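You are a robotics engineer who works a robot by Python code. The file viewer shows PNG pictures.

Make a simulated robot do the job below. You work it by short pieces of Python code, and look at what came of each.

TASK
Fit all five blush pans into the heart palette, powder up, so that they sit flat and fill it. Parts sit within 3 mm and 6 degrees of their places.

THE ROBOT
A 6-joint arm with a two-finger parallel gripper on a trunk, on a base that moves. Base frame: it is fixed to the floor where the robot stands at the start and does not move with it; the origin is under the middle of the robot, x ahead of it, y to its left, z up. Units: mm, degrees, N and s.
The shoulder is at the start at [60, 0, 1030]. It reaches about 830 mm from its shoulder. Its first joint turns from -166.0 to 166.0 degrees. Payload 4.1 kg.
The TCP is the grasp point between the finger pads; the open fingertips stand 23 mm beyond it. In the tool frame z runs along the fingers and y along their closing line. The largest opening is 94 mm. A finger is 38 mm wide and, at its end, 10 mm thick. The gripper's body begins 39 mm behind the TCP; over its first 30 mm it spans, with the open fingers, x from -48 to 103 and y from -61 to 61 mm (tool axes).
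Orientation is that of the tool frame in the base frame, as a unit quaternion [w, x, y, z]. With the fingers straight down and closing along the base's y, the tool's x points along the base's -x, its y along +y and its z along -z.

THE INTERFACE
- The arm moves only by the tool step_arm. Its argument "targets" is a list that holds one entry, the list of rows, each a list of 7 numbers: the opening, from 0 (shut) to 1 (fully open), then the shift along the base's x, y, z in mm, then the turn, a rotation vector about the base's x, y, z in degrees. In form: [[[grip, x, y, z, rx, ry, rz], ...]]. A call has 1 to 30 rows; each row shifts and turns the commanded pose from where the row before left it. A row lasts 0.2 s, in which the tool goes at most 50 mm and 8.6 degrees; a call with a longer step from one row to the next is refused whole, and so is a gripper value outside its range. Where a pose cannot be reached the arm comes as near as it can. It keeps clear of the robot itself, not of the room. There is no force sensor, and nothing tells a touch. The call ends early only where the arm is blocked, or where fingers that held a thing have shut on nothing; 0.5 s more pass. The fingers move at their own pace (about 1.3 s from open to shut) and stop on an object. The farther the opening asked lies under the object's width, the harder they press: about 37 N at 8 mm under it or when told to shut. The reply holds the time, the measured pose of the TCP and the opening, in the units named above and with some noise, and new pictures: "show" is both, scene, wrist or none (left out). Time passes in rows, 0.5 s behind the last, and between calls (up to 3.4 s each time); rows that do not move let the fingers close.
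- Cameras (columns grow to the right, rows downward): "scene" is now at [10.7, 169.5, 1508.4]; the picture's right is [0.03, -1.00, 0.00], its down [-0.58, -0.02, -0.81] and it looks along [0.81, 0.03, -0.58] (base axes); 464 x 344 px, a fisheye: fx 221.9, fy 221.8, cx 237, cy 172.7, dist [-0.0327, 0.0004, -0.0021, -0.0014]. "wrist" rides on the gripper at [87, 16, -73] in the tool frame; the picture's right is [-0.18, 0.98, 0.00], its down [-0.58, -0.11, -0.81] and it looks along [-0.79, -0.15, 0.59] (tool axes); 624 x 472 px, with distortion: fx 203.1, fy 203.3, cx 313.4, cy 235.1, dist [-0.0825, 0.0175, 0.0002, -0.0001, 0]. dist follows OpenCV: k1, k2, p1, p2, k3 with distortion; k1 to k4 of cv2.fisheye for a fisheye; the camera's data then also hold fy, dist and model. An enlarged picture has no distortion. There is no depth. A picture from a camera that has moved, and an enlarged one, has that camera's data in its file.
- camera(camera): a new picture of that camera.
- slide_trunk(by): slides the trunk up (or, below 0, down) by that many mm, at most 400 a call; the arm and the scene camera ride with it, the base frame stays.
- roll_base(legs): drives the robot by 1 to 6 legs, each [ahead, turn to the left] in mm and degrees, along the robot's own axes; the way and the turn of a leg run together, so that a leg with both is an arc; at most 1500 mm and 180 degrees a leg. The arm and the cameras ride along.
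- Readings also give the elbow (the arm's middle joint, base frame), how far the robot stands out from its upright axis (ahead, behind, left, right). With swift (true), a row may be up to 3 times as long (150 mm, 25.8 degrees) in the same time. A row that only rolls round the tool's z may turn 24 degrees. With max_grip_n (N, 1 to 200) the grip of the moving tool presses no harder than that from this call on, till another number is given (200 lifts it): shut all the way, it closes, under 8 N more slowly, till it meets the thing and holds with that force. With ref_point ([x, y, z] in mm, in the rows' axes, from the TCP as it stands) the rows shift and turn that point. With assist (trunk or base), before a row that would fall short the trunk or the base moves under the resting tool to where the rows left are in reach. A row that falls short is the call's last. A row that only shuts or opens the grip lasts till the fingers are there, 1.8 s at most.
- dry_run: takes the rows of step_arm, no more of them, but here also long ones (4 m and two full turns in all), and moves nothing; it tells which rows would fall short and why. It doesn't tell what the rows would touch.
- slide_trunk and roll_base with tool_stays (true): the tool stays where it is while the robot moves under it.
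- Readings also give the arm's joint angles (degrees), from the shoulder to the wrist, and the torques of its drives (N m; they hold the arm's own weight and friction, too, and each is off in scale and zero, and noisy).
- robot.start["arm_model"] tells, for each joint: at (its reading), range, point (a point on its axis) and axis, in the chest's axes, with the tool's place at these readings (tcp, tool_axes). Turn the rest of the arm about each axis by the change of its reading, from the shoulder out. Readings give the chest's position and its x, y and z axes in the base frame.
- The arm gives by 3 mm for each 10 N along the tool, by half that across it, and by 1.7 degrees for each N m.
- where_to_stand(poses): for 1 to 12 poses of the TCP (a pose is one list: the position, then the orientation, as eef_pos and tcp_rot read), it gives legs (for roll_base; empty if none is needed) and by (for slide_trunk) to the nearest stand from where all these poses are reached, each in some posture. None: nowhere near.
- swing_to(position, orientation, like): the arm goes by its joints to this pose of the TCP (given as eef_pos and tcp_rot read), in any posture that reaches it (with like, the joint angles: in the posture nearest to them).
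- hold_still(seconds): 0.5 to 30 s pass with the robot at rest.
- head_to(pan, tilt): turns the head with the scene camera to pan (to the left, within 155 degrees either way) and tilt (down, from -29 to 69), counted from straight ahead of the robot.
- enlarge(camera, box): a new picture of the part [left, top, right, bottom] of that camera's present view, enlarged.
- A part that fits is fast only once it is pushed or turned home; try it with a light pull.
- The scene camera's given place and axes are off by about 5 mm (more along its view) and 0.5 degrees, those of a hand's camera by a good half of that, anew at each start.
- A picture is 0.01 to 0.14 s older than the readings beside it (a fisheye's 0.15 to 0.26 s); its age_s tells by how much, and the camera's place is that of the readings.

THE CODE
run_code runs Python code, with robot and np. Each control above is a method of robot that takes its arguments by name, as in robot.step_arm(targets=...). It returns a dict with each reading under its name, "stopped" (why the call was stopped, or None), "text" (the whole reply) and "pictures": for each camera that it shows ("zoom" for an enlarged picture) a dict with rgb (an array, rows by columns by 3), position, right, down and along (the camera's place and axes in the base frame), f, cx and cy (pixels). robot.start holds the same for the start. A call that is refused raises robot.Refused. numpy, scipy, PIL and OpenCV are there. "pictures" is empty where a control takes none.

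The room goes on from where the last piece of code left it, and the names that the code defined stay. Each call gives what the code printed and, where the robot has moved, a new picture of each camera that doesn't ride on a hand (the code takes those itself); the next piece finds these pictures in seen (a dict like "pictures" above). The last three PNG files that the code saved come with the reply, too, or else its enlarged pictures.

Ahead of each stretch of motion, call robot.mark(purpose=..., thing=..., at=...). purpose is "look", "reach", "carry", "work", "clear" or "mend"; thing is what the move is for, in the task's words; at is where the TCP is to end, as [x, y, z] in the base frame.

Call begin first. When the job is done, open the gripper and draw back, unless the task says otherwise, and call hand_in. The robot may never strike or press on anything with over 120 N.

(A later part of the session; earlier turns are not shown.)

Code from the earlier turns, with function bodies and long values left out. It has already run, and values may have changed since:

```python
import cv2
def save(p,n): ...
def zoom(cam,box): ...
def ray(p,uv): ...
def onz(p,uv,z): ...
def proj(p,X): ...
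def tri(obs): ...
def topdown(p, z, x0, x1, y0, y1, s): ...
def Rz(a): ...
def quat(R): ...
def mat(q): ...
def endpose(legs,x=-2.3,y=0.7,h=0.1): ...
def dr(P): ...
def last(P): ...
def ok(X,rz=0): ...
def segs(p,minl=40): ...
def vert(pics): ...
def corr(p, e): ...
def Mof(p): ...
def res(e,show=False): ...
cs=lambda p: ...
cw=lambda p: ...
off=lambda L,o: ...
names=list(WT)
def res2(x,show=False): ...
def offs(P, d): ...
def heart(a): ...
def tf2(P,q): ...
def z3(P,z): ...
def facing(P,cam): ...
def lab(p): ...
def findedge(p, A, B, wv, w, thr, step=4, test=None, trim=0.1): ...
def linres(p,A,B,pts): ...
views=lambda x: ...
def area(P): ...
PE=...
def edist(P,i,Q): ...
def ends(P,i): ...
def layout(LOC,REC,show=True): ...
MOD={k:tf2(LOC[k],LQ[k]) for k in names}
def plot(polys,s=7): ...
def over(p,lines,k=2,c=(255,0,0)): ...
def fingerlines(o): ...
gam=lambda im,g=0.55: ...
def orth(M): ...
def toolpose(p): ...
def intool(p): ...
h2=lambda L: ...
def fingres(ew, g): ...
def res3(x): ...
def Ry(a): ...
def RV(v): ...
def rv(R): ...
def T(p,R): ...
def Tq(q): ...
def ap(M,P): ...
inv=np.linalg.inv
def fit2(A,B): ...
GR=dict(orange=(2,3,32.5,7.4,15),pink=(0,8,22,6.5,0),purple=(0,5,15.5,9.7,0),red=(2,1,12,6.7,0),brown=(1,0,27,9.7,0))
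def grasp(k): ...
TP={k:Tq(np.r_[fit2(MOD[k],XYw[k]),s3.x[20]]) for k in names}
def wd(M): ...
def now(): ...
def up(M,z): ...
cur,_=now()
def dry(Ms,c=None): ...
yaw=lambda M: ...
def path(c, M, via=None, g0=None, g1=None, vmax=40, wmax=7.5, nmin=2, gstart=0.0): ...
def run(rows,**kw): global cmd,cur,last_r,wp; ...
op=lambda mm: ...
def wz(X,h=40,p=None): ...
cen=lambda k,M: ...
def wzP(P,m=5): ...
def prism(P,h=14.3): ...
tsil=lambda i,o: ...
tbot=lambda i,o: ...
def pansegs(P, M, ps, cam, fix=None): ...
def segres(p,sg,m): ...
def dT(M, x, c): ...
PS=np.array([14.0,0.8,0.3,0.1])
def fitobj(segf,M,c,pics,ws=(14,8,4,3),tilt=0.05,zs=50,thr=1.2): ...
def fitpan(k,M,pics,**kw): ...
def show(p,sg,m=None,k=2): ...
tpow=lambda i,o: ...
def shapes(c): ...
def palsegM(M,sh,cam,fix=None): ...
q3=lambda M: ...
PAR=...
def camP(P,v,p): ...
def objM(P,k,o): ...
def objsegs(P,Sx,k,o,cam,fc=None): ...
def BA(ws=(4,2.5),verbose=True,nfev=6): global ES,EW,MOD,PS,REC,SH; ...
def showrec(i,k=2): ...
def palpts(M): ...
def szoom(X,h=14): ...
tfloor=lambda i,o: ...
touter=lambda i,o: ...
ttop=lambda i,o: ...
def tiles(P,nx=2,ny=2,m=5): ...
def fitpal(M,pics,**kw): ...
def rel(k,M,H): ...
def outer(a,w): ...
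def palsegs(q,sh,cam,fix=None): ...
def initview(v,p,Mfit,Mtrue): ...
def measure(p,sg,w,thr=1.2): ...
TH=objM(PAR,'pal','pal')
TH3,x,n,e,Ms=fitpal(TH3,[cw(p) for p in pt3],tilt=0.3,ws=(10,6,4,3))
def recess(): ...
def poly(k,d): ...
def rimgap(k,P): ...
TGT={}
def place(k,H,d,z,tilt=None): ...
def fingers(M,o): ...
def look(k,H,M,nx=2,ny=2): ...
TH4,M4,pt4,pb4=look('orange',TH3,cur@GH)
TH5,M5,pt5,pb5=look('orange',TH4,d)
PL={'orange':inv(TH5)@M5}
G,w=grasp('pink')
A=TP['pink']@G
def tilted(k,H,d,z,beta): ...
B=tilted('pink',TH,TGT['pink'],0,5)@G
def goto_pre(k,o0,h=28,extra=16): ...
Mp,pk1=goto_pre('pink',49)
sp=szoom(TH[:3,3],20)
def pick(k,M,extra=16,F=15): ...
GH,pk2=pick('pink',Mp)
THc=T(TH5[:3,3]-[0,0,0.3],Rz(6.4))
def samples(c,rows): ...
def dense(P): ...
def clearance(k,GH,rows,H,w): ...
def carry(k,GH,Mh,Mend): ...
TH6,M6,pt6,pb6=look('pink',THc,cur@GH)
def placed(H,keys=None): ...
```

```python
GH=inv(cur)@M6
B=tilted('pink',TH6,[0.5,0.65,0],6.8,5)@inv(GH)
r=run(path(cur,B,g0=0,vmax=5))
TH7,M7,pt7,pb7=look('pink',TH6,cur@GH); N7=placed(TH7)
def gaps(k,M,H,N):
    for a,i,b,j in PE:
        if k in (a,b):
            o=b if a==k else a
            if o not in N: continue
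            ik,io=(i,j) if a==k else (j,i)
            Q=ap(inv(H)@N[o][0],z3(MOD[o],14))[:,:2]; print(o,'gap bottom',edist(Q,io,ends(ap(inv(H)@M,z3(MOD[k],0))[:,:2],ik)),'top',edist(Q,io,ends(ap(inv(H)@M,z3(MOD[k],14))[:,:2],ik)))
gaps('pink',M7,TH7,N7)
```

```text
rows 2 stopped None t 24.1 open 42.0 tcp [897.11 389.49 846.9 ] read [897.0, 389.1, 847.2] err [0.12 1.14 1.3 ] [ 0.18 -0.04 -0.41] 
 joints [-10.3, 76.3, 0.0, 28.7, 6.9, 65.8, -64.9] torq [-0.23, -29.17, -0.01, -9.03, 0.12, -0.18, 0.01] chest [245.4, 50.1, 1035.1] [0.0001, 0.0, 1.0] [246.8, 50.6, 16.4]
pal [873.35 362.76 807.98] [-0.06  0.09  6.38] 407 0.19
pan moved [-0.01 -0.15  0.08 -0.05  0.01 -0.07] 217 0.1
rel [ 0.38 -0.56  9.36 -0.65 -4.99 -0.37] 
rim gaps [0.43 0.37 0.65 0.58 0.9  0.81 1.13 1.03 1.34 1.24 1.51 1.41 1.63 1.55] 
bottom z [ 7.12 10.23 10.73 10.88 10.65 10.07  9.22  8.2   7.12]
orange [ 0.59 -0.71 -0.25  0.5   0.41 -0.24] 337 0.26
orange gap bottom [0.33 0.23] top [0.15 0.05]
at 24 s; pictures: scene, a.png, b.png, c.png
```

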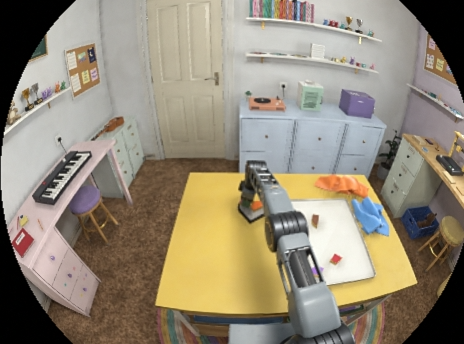

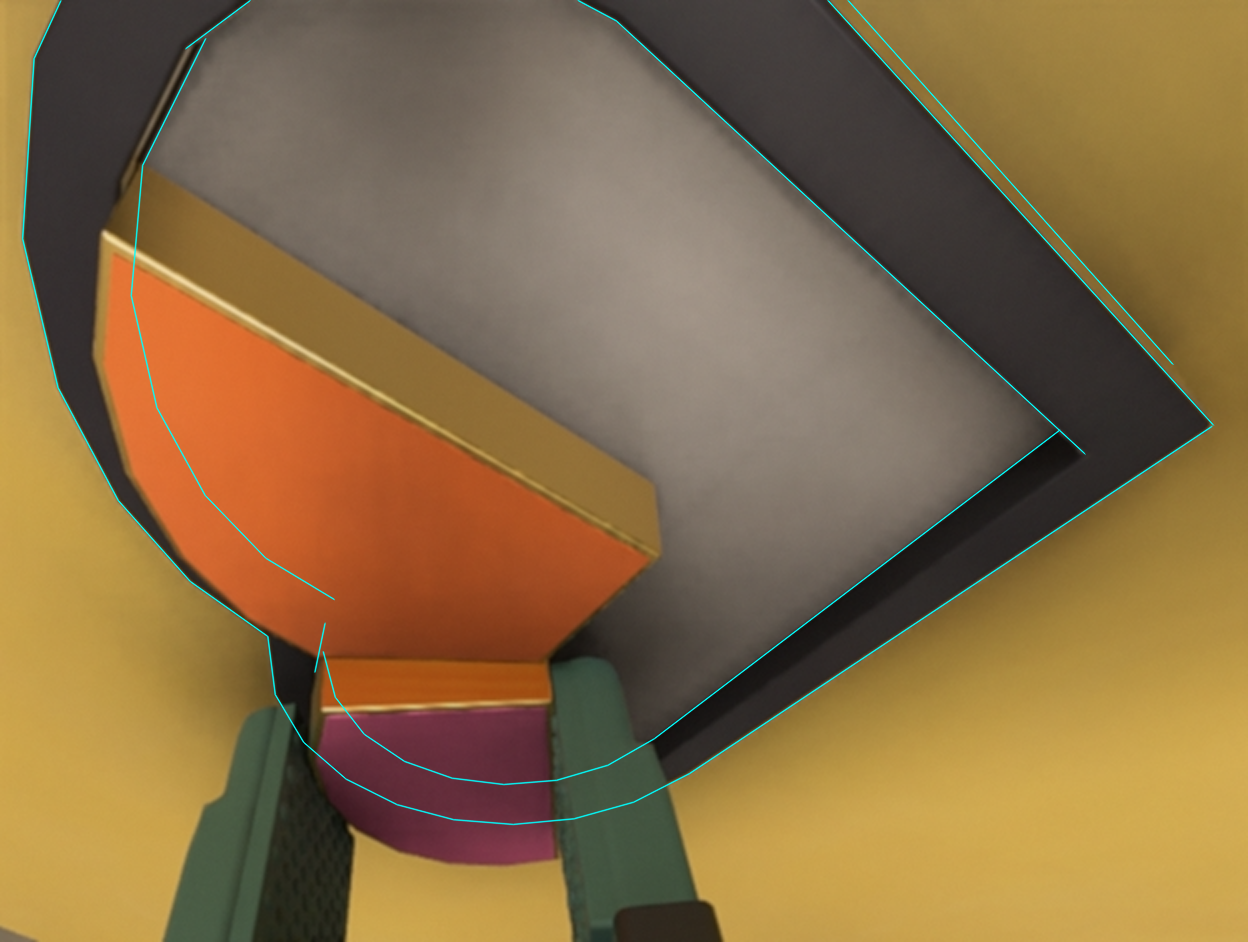

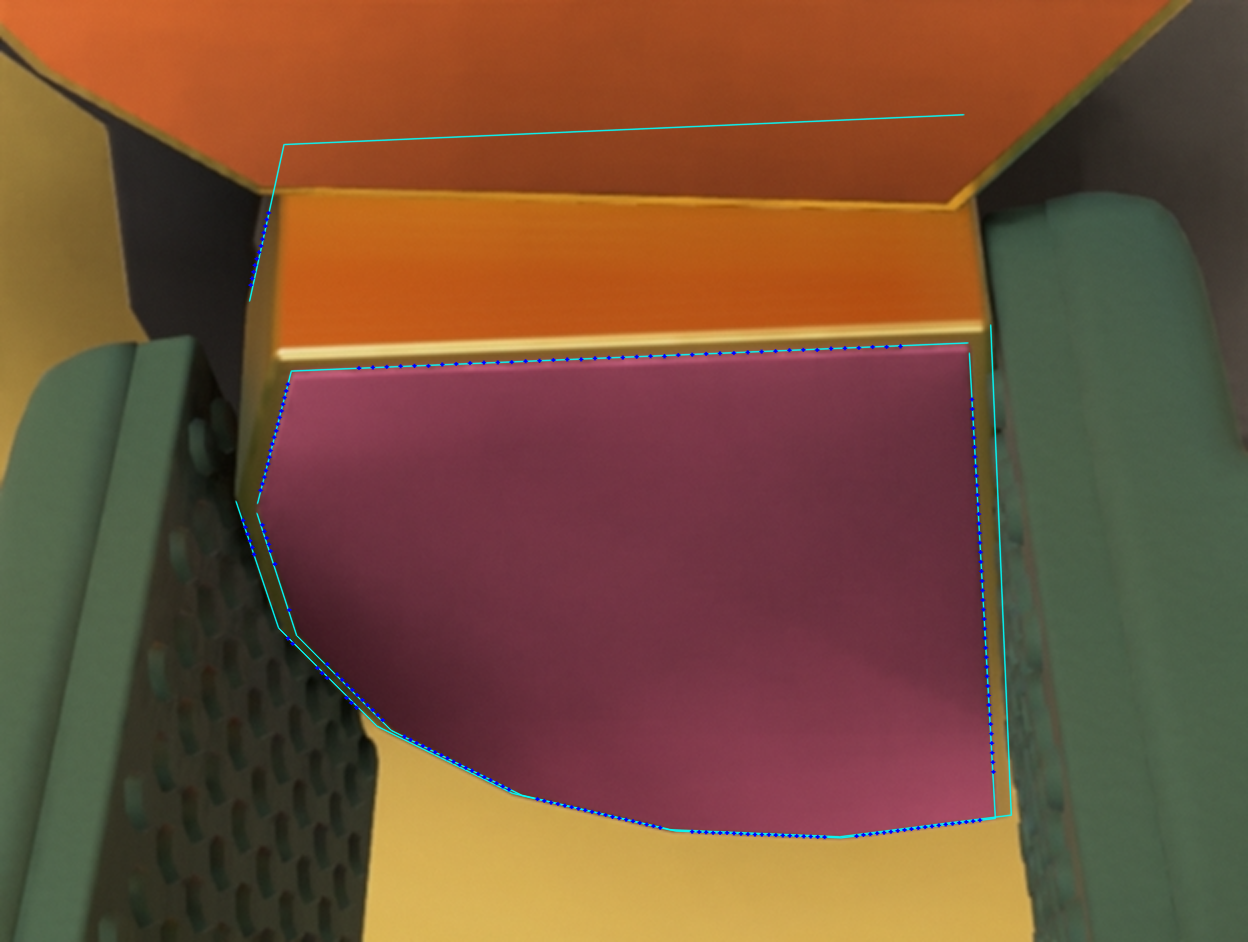

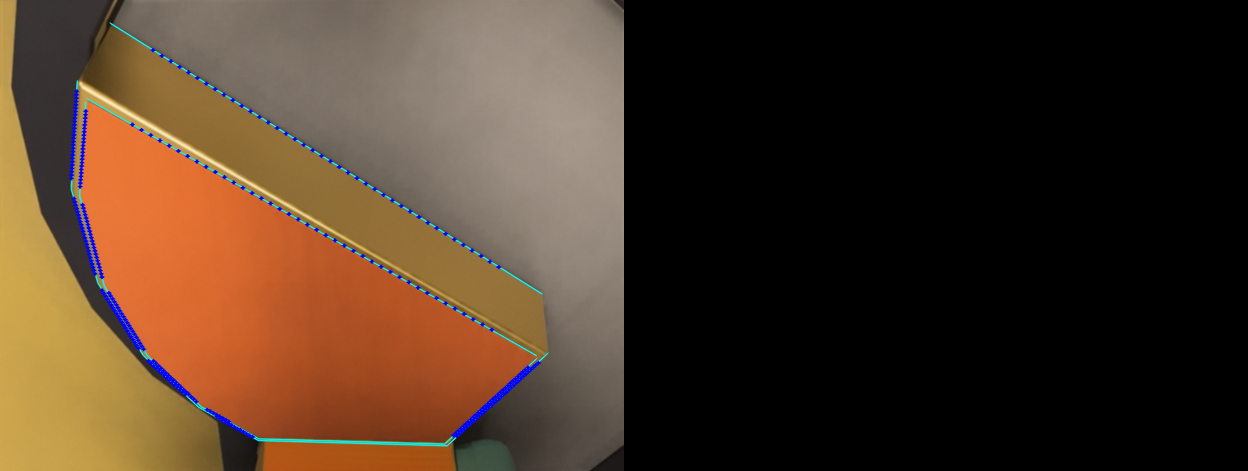

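```python
PL['orange']=inv(TH7)@N7['orange'][0]
GH=inv(cur)@M7
B=tilted('pink',TH7,[0.5,0.3,0],0.2,5)@inv(GH)
r=run(path(cur,B,g0=0,vmax=3))
TH8,M8,pt8,pb8=look('pink',TH7,cur@GH); N8=placed(TH8); gaps('pink',M8,TH8,N8)
```

```text
rows 4 stopped None t 25.1 open 42.0 tcp [895.11 387.52 839.63] read [896.9, 388.4, 840.2] err [-1.88 -1.65  0.98] [ 0.21 -0.09 -0.24] 
 joints [-10.3, 77.2, 0.0, 28.4, 7.0, 65.4, -65.5] torq [-0.83, -27.27, 0.15, -7.93, 0.02, -0.14, 0.01] chest [245.3, 50.1, 1035.2] [-0.0001, 0.0, 1.0] [246.8, 50.6, 16.4]
pal [871.64 361.02 808.02] [-0.01  0.03  6.41] 439 0.2
pan moved [-0.01  0.01 -0.01 -0.    0.07  0.02] 192 0.13
rel [ 0.01 -0.68  1.99 -0.65 -4.88  0.16] 
rim gaps [0.45 0.5  0.81 0.85 1.16 1.19 1.47 1.48 1.7  1.71 1.84 1.86 1.89 1.92] 
bottom z [-0.18  2.87  3.35  3.48  3.25  2.68  1.85  0.84 -0.21]
orange [ 0.21 -1.08 -0.27  0.19  0.38  0.2 ] 336 0.3
orange gap bottom [0.56 0.52] top [0.39 0.35]
at 25 s; pictures: scene, a.png, b.png, c.png
```

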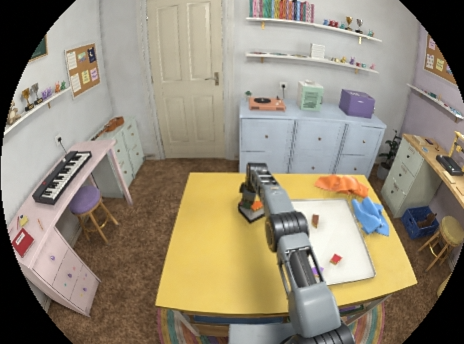

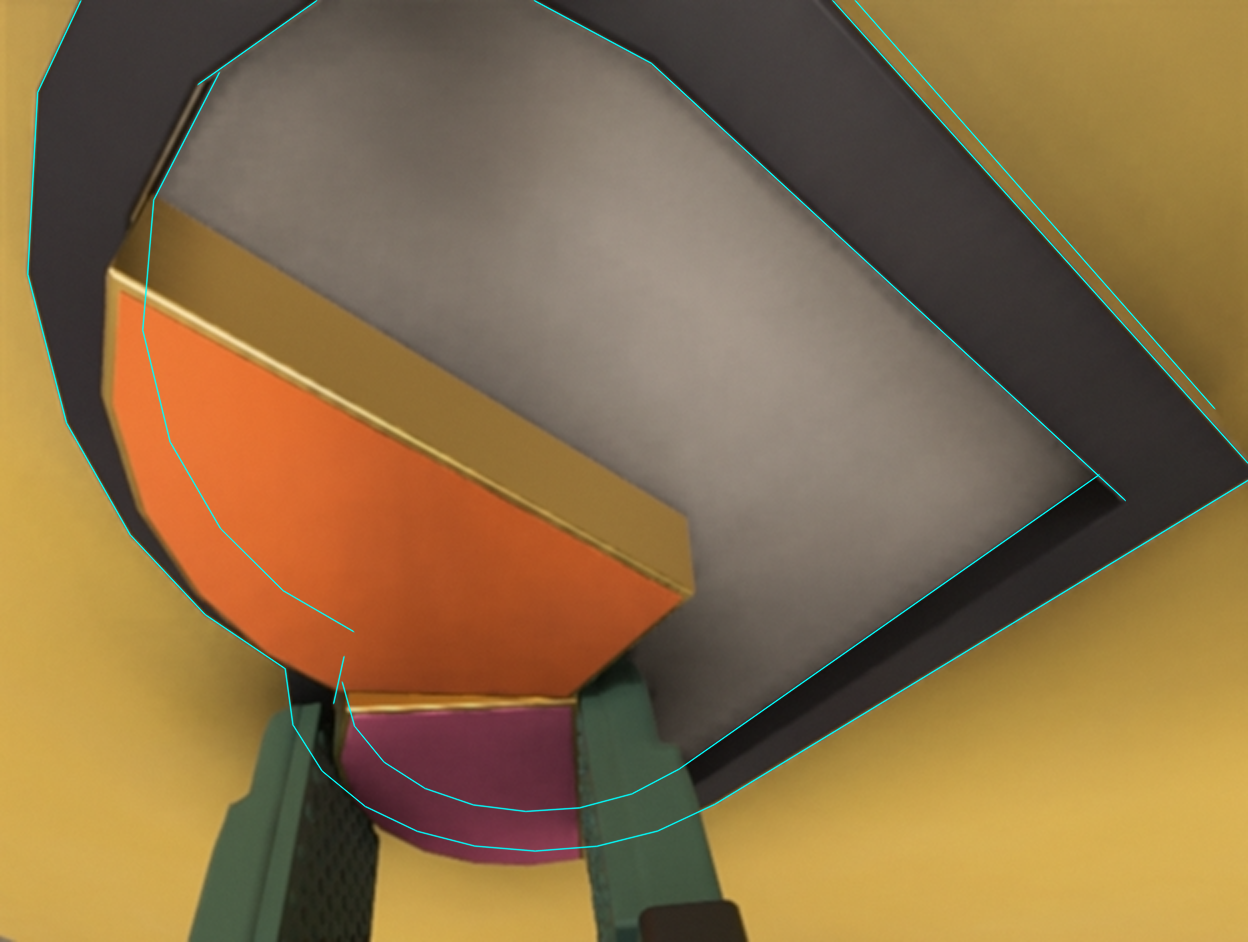

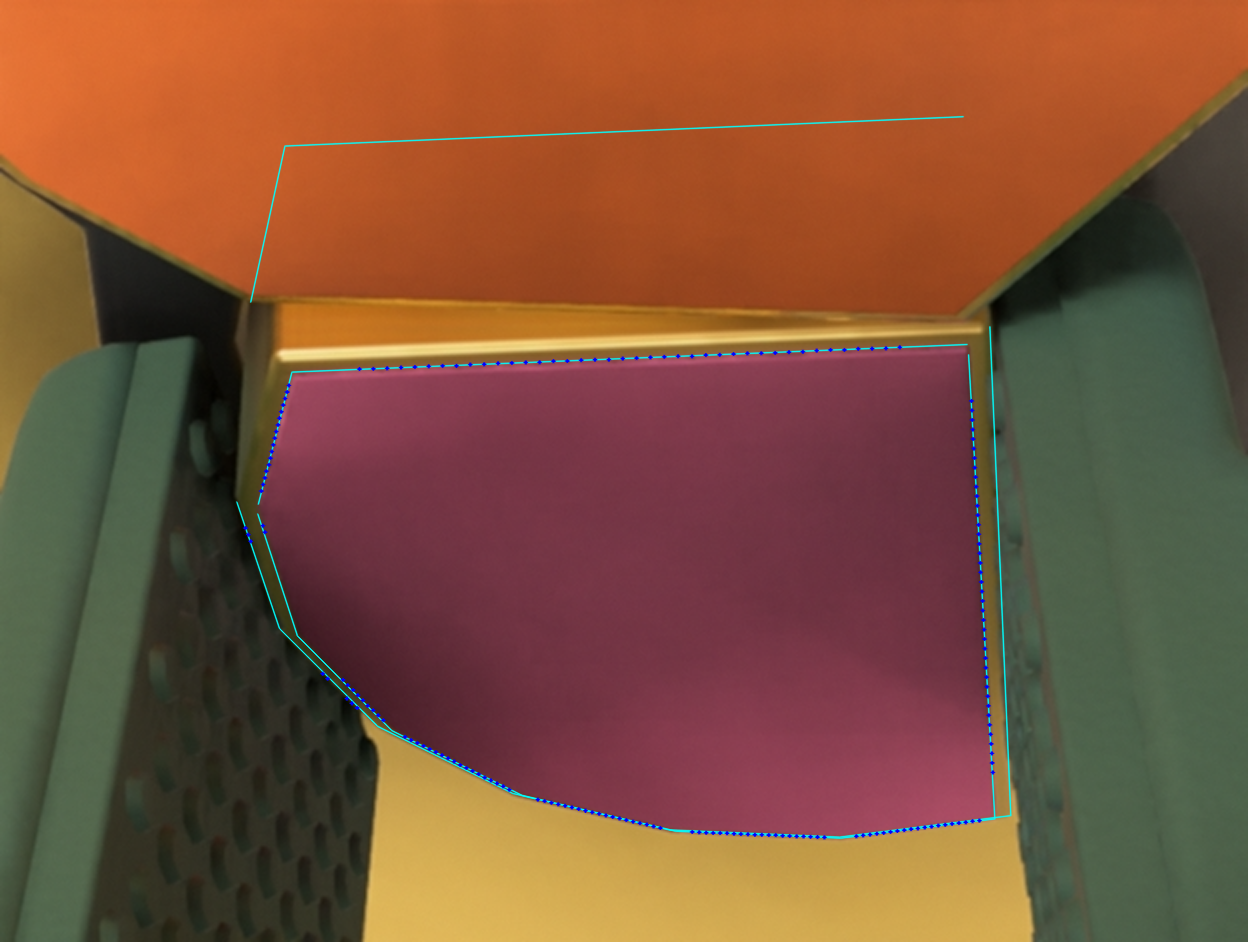

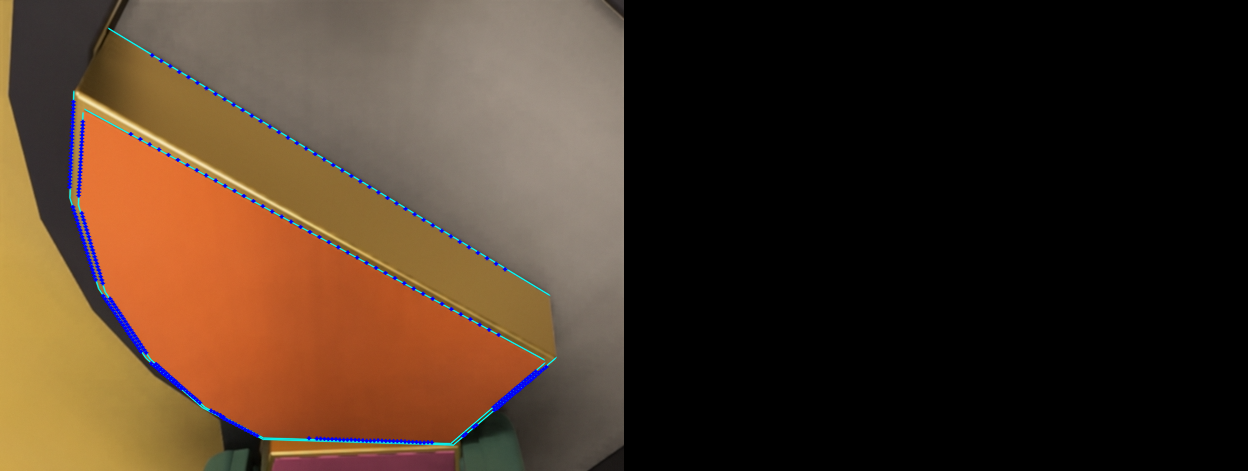

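```python
PL['orange']=inv(TH8)@N8['orange'][0]; GH=inv(cur)@M8
hv=lambda d:list(map(float,Rz(6.4)@np.array(d,float)))
r=run([[0]+hv([0.3,0.65,0.2])+[0,0,0],[0]+hv([0.25,0.6,0.0])+[0,0,0]])
TH9,M9,pt9,pb9=look('pink',TH8,cur@GH); N9=placed(TH9); gaps('pink',M9,TH9,N9)
```

```text
rows 2 stopped None t 25.8 open 42.0 tcp [896.33 389.87 838.16] read [897.3, 389.6, 839.0] err [-1.07 -0.6  -0.7 ] [ 0.18 -0.03 -0.29] 
 joints [-10.3, 77.8, 0.0, 27.1, 6.9, 66.1, -65.3] torq [-0.73, -28.75, -0.34, -8.67, 0.16, -0.25, -0.03] chest [245.4, 50.2, 1035.1] [0.0001, 0.0002, 1.0] [246.8, 50.6, 16.4]
pal [872.26 362.21 806.5 ] [0.02 0.11 6.38] 419 0.19
pan moved [ 0.    0.01 -0.01  0.   -0.01  0.  ] 192 0.12
rel [ 0.69  0.43  2.04 -0.7  -4.9   0.15] 
rim gaps [0.53 0.58 0.44 0.48 0.39 0.41 0.38 0.39 0.43 0.44 0.55 0.56 0.72 0.76] 
bottom z [-0.12  2.95  3.42  3.55  3.3   2.72  1.88  0.86 -0.19]
orange [ 0.17 -1.08 -0.24  0.14  0.39  0.18] 348 0.3
orange gap bottom [1.81 1.77] top [1.65 1.61]
at 26 s; pictures: scene, a.png, b.png, c.png
```

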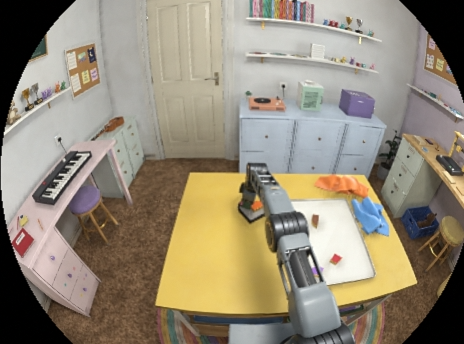

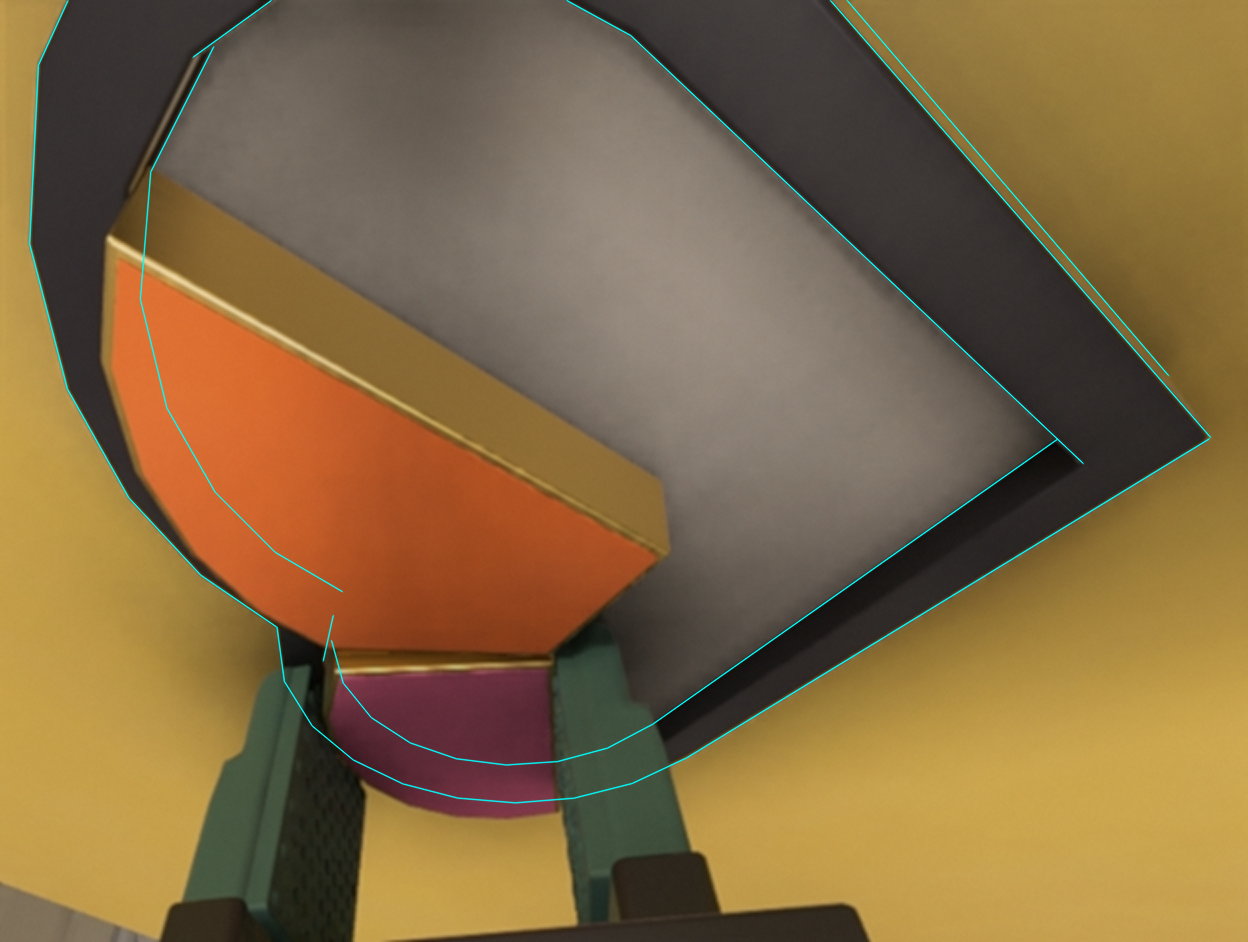

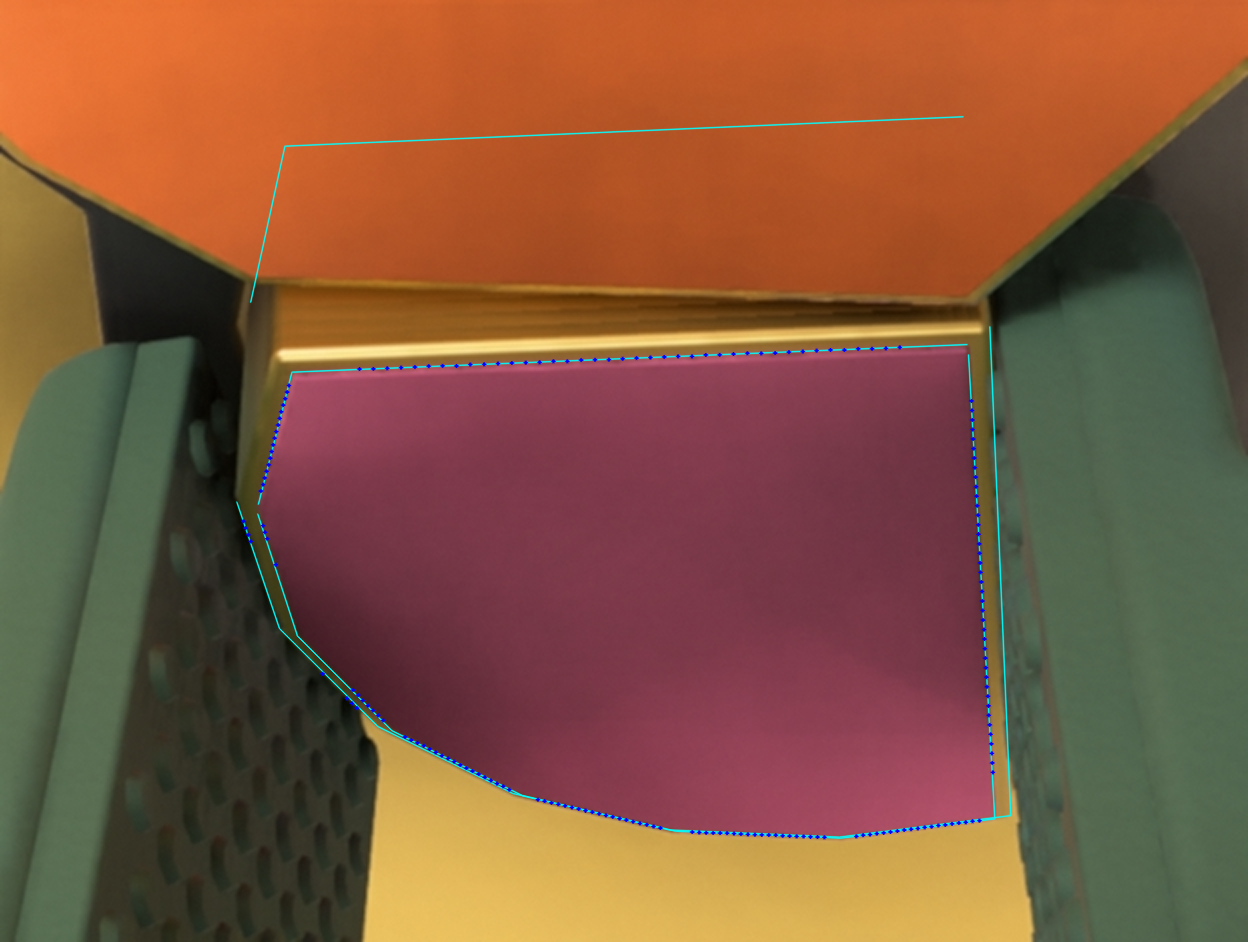

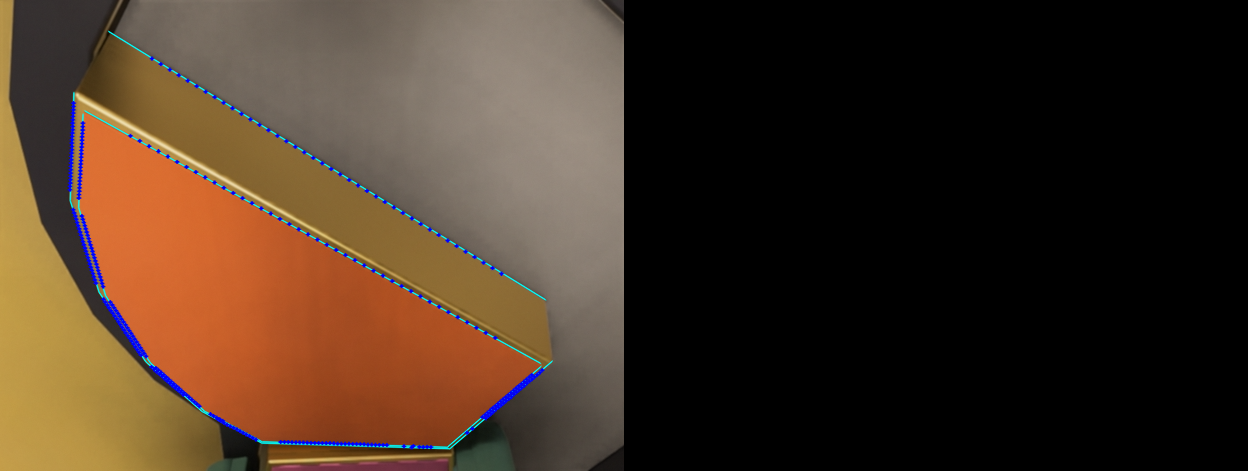

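```python
robot.mark(purpose='clear',thing='pink blush pan',at=[float(v) for v in cur[:3,3]+[0,0,25]])
r=run([[op(51)]+[0]*6])
TH10,M10,pt10,pb10=look('pink',TH9,place('pink',TH9,[0.7,0.4,0.1],-0.25)); N10=placed(TH10); gaps('pink',M10,TH10,N10)
PL['pink']=inv(TH10)@M10; PL['orange']=inv(TH10)@N10['orange'][0]
```

```text
rows 1 stopped None t 26.5 open 51.1 tcp [896.75 387.6  838.41] read [896.4, 390.2, 838.6] err [-0.65 -2.87 -0.44] [ 0.19 -0.11 -0.25] 
 joints [-10.3, 77.9, 0.0, 27.2, 7.0, 65.9, -65.3] torq [-0.49, -28.91, -0.3, -8.87, 0.09, -0.19, 0.0] chest [245.3, 50.1, 1035.1] [0.0, 0.0001, 1.0] [246.8, 50.6, 16.4]
pal [872.92 359.81 807.92] [0.01 0.05 6.41] 368 0.19
pan moved [ 0.13 -2.45  1.42 -0.13  0.29 -0.37] 227 0.17
rel [ 0.14  0.37 -0.28 -0.09  0.36 -0.3 ] 
rim gaps [1.09 1.03 1.04 0.98 0.97 0.91 0.9  0.84 0.83 0.77 0.77 0.71 0.73 0.67] 
bottom z [-0.06 -0.26 -0.32 -0.36 -0.38 -0.36 -0.32 -0.26 -0.18]
orange [ 0.17 -1.05 -0.28  0.2   0.39  0.22] 353 0.28
orange gap bottom [1.76 1.44] top [1.81 1.48]
at 27 s; pictures: scene, a.png, b.png, c.png
```

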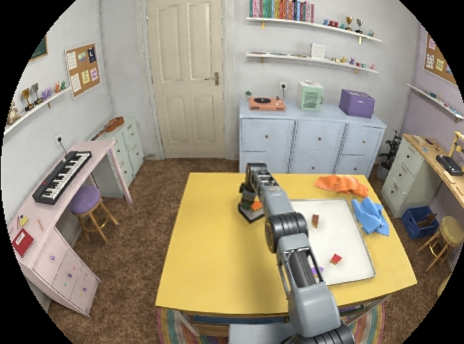

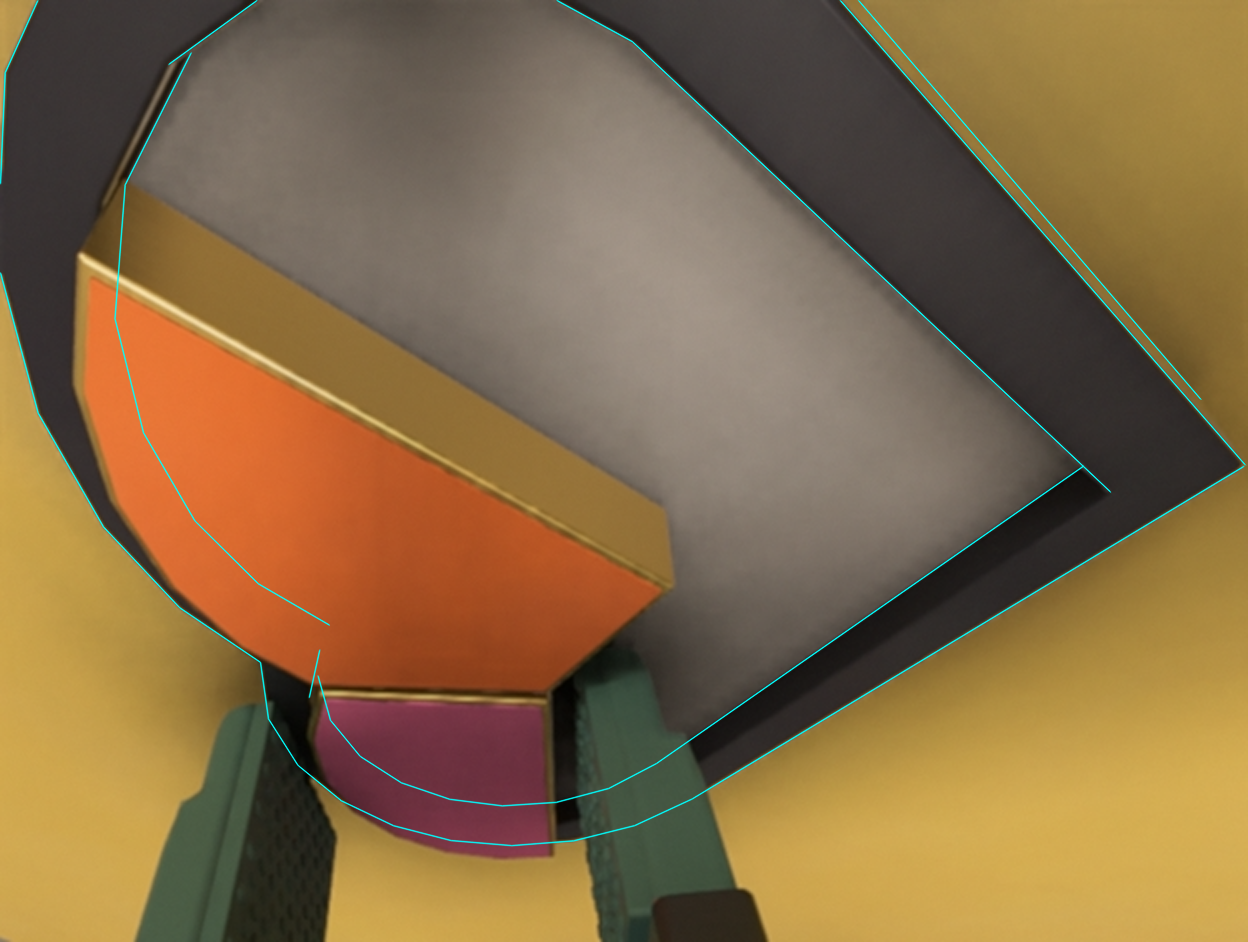

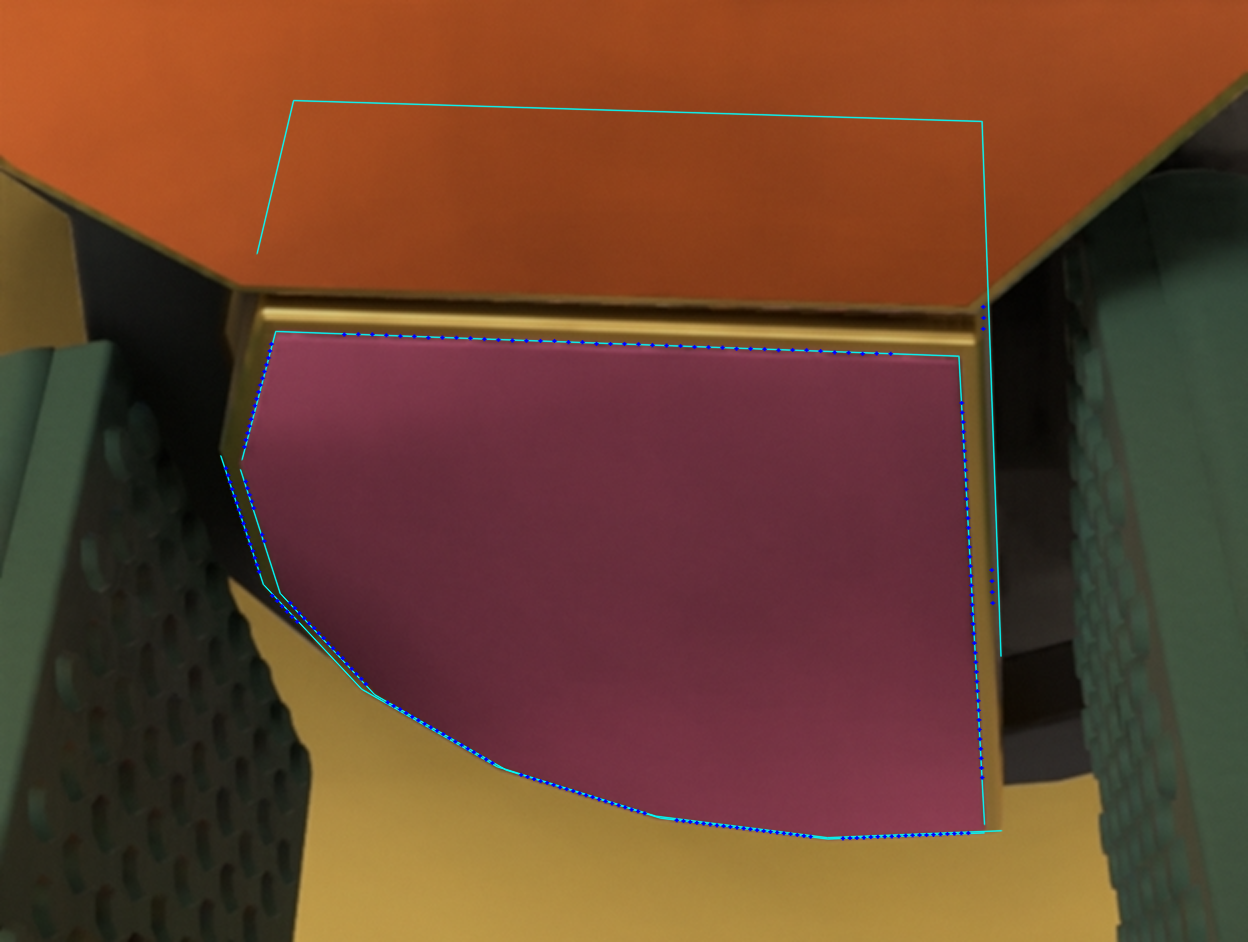

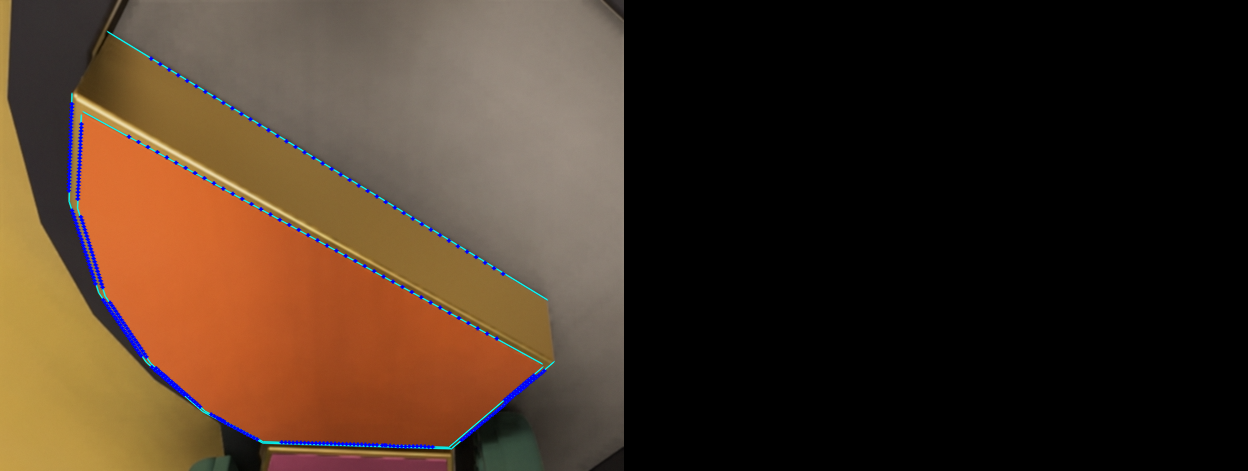

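```python
THc=T(np.mean([H[:3,3] for H in (TH3,TH4,TH5,TH6,TH7,TH8,TH9,TH10)],0),Rz(6.4)); print(THc[:3,3])
GR['purple']=(0,5,18,10.2,0)
Mu,pu1=goto_pre('purple',51,h=20)
sp=szoom(TH[:3,3],20); save(cv2.resize(sp['rgb'],None,fx=2,fy=2,interpolation=cv2.INTER_CUBIC),'b.png')
```

```text
[872.94 361.26 807.91]
every row is in reach [[ 0.54 -0.2  -0.26 12.24 -0.01  0.   -0.01]
 [ 0.54 -7.23 -9.17 24.03 -0.26  0.18 -0.31]]
rows 14 stopped None t 29.9 open 54.8 tcp [640.71  63.15 856.32] read [641.7, 63.4, 858.0] err [ 0.85 -0.49 -0.7 ] [ 0.03 -0.29  0.09] 
 joints [17.2, 21.0, 0.0, 130.6, -0.2, 28.2, -79.7] torq [-1.02, -14.01, -0.54, -5.71, -0.14, 0.21, 0.08] chest [245.4, 50.1, 1035.1] [0.0001, 0.0001, 1.0] [246.8, 50.6, 16.4]
[-0.89  1.04  0.23 -0.14 -0.15 -0.22] 371 0.3024803606228099
at 30 s; pictures: scene, a.png, b.png
```

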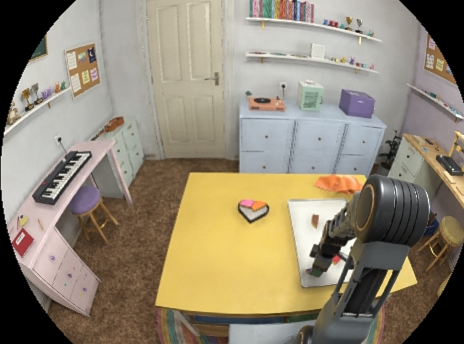

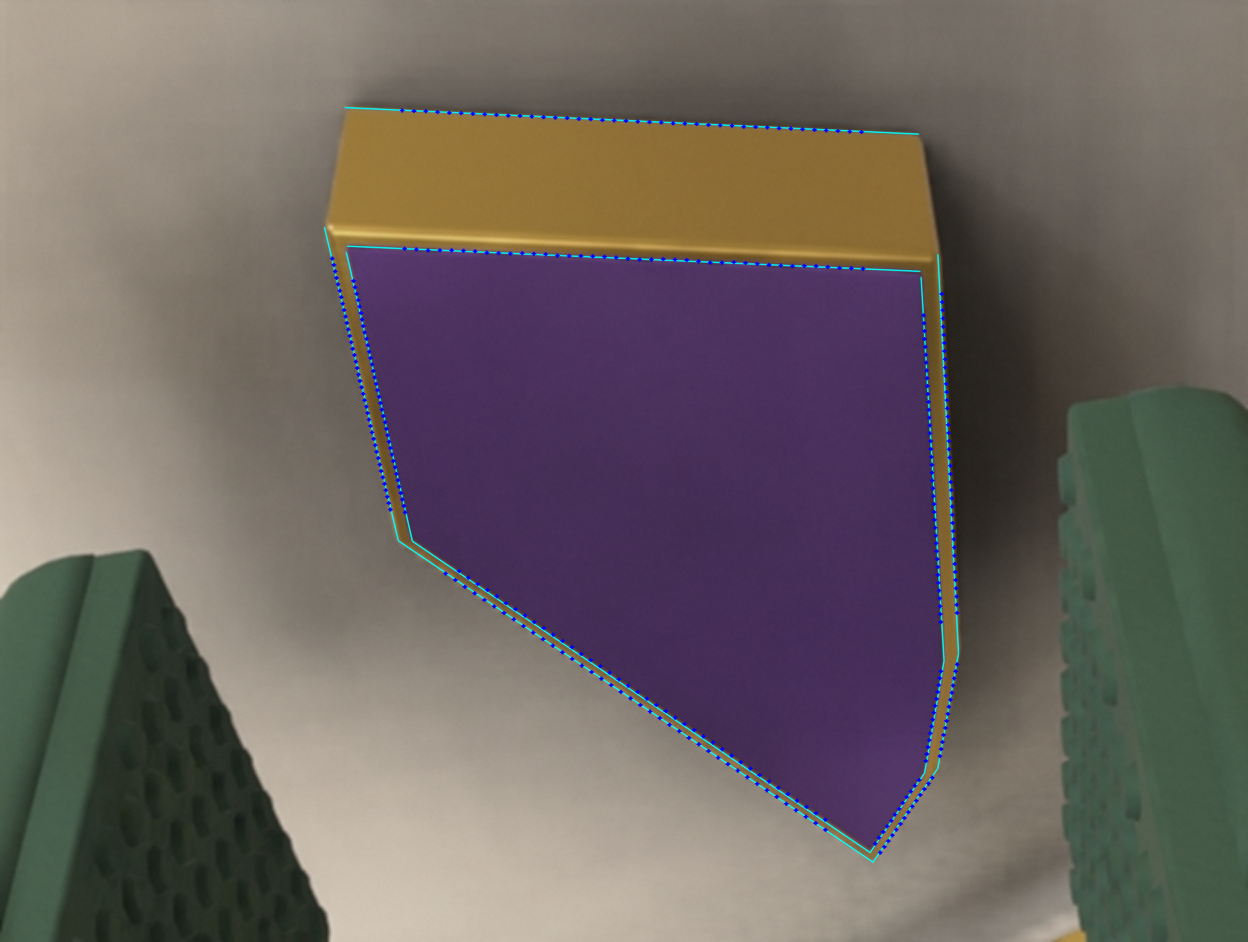

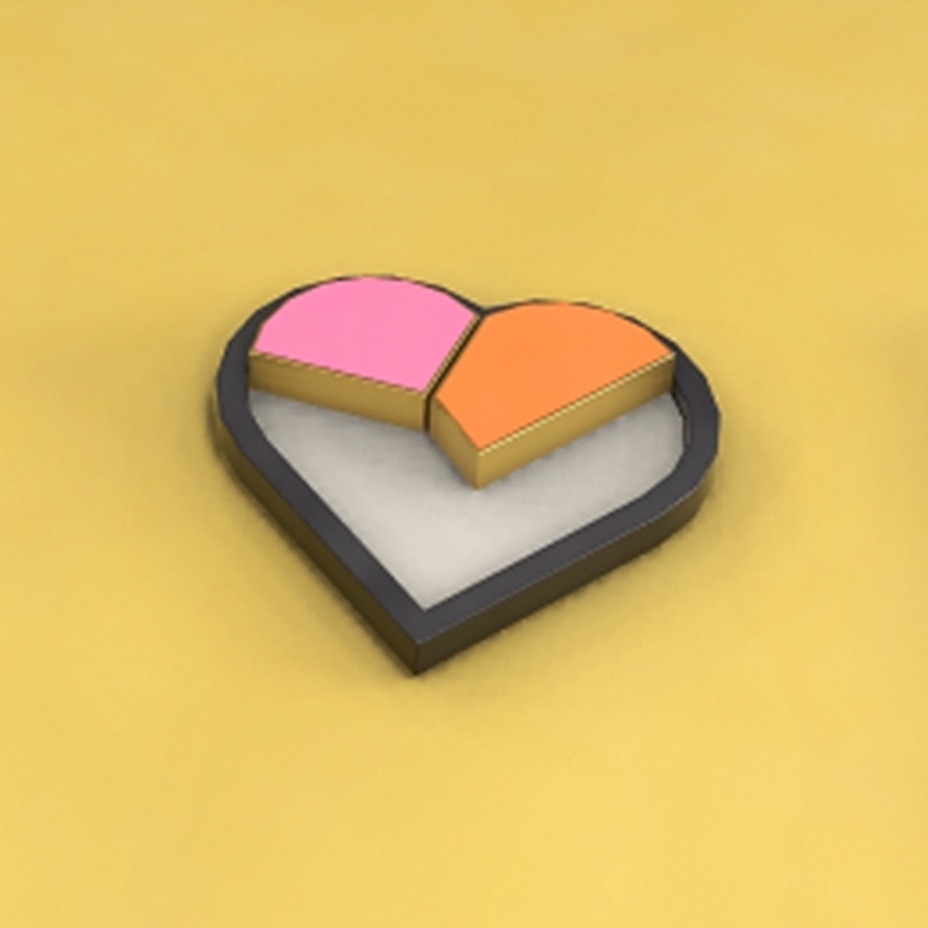

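```python
def descend(k,M,extra=16,dz=-0.3):
    G,w=grasp(k); A=up(M@G,dz); o=op(w+extra)
    run(path(cur,A,g0=o,vmax=12))
    p=wzP(ap(M,prism(MOD[k])),9); M2,x,n,e,Ms=fitpan(k,M,[cw(p)],tilt=0.2,ws=(20,12,6,3)); print('w',w,x,n,e)
    save(show(cw(p),pansegs(MOD[k],M2,PS,cw(p)['position'])[0],Ms[0][1]),'a.png')
    GH=inv(cur)@M2; print('grasp off',inv(GH)[:3,3]-G[:3,3],rv(inv(GH)[:3,:3]@G[:3,:3].T)); print(np.hstack(fingers(inv(GH),w)))
    return M2,inv(GH)[2,3]-G[2,3],p
def close(k,M,dz=0,F=15):
    G,w=grasp(k)
    run(([[op(w+16),0,0,float(dz),0,0,0]] if dz else [])+[[0]*7],max_grip_n=F)
    p=wzP(ap(M,prism(MOD[k])),9); M2,x,n,e,Ms=fitpan(k,M,[cw(p)],tilt=5,ws=(20,12,6,3)); print('w',w,x,n,e)
    save(show(cw(p),pansegs(MOD[k],M2,PS,cw(p)['position'])[0],Ms[0][1]),'b.png')
    GH=inv(cur)@M2; print('grasp off',inv(GH)[:3,3]-G[:3,3],rv(inv(GH)[:3,:3]@G[:3,:3].T)); print(np.hstack(fingers(inv(GH),w)))
    return GH,p
Mu2,dz,pu2=descend('purple',Mu)
if abs(dz)<0.5: GH,pu3=close('purple',Mu2)
```

```text
rows 2 stopped None t 30.7 open 54.8 tcp [637.26  62.71 837.26] read [638.5, 62.3, 836.5] err [-0.13  0.36  0.02] [ 0.14 -0.15  0.24] 
 joints [17.3, 24.3, 0.0, 131.0, -0.2, 24.6, -79.2] torq [-0.77, -15.27, -0.45, -4.33, -0.13, 0.17, 0.07] chest [245.4, 50.1, 1035.1] [0.0001, 0.0, 1.0] [246.8, 50.6, 16.4]
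w 39.329960583263684 [-0.84  0.45  1.05  0.17  0.    0.04] 368 0.28722801574242984
grasp off [ 0.14  0.48 -0.61] [0.02 0.15 0.11]
[[-33.99  26.27   9.66  -6.12  -1.49   9.58]
 [ -7.17  53.19   9.6   20.7   25.44   9.52]
 [-14.25  60.25   9.62  27.78  18.38   9.5 ]
 [-41.07  33.32   9.68   0.96  -8.55   9.56]]
at 31 s; pictures: scene, a.png
```

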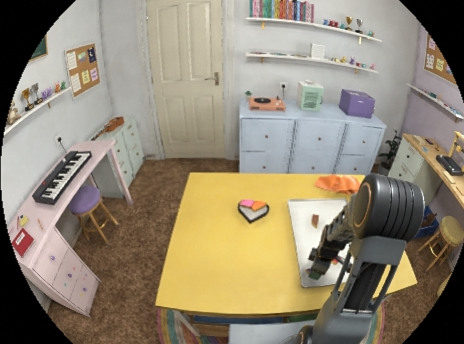

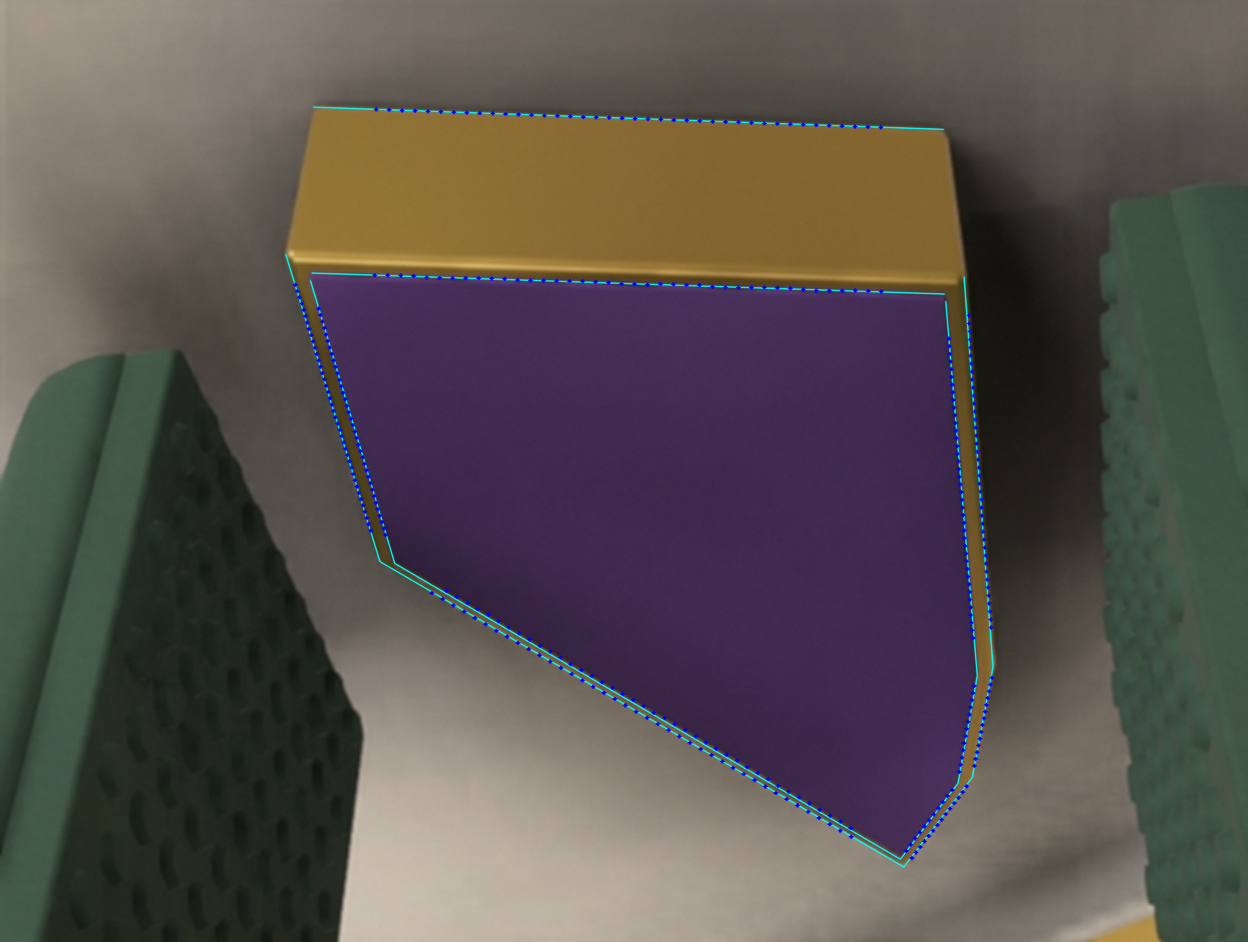

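```python
GH,pu3=close('purple',Mu2)
def tiltE(k,H,d,z,beta,a,b):
    # lean the pan about its bottom edge a->b (CCW order), raising the far side
    P=MOD[k]; t=(P[b]-P[a])/np.linalg.norm(P[b]-P[a])
    return place(k,H,d,z)@dT(np.eye(4),np.r_[0,0,0,beta*t,0],np.r_[P[a],0])
def report(k,D,GH,w):
    # D: pan in the palette's frame
    B,Tp=ap(D,z3(MOD[k],0)),ap(D,z3(MOD[k],14.37))
    at=lambda z:(B+(Tp-B)*np.clip((z-B[:,2:])/(Tp[:,2:]-B[:,2:]),0,1))[:,:2]
    print('bottom z',B[:,2],'\nrim gap at bottom',rimgap(k,B[:,:2]),'\n at rim top',rimgap(k,at(5.3)))
    for a,i,b,j in PE:
        o=b if a==k else a
        if k in (a,b) and o in PL:
            ik,io=(i,j) if a==k else (j,i); Q=ap(PL[o],z3(MOD[o],14))[:,:2]; print(o,'gap low',edist(Q,io,ends(B[:,:2],ik)),'high',edist(Q,io,ends(at(14.1),ik)))
    print('finger z',[f[:,2] for f in fingers(D@inv(GH),w)])
D=tiltE('purple',np.eye(4),[-0.3,-0.3,0],1.5,6.5,5,0); report('purple',D,GH,39.3); print(wd(THc@D@inv(GH)))
```

```text
rows 1 stopped None t 32.4 open 39.0 tcp [637.62  62.28 838.04] read [638.3, 62.2, 838.0] err [ 0.23 -0.06  0.81] [ 0.05 -0.16 -0.14] 
 joints [17.3, 24.1, 0.0, 131.0, -0.2, 24.8, -78.8] torq [-0.21, -13.97, -0.06, -4.13, 0.06, 0.08, -0.06] chest [245.2, 50.1, 1035.2] [-0.0001, 0.0, 1.0] [246.8, 50.6, 16.4]
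w 39.329960583263684 [ 0.22 -0.49 -0.25 -0.05 -0.01 -0.06] 303 0.2142079631638687
grasp off [0.29 0.43 0.43] [-0.01  0.17 -0.21]
[[-33.84  26.36  10.7   -6.13  -1.55  10.63]
 [ -6.88  53.13  10.62  20.83  25.22  10.55]
 [-13.92  60.23  10.64  27.88  18.13  10.53]
 [-40.89  33.46  10.72   0.91  -8.65  10.61]]
bottom z [1.5  5.73 5.95 2.43 1.74 1.5 ] 
rim gap at bottom [1.28 1.31 1.08 1.1  0.98 0.98] 
 at rim top [1.   0.96 0.69 0.67 0.55 0.55]
orange gap low [1.45 1.37] high [2.41 2.3 ]
pink gap low [0.63 0.74] high [1.37 1.8 ]
finger z [array([12.11, 12.05, 10.93, 11.  ]), array([16.49, 16.42, 17.53, 17.6 ])]
624.1321053098814
at 32 s; pictures: scene, b.png
```

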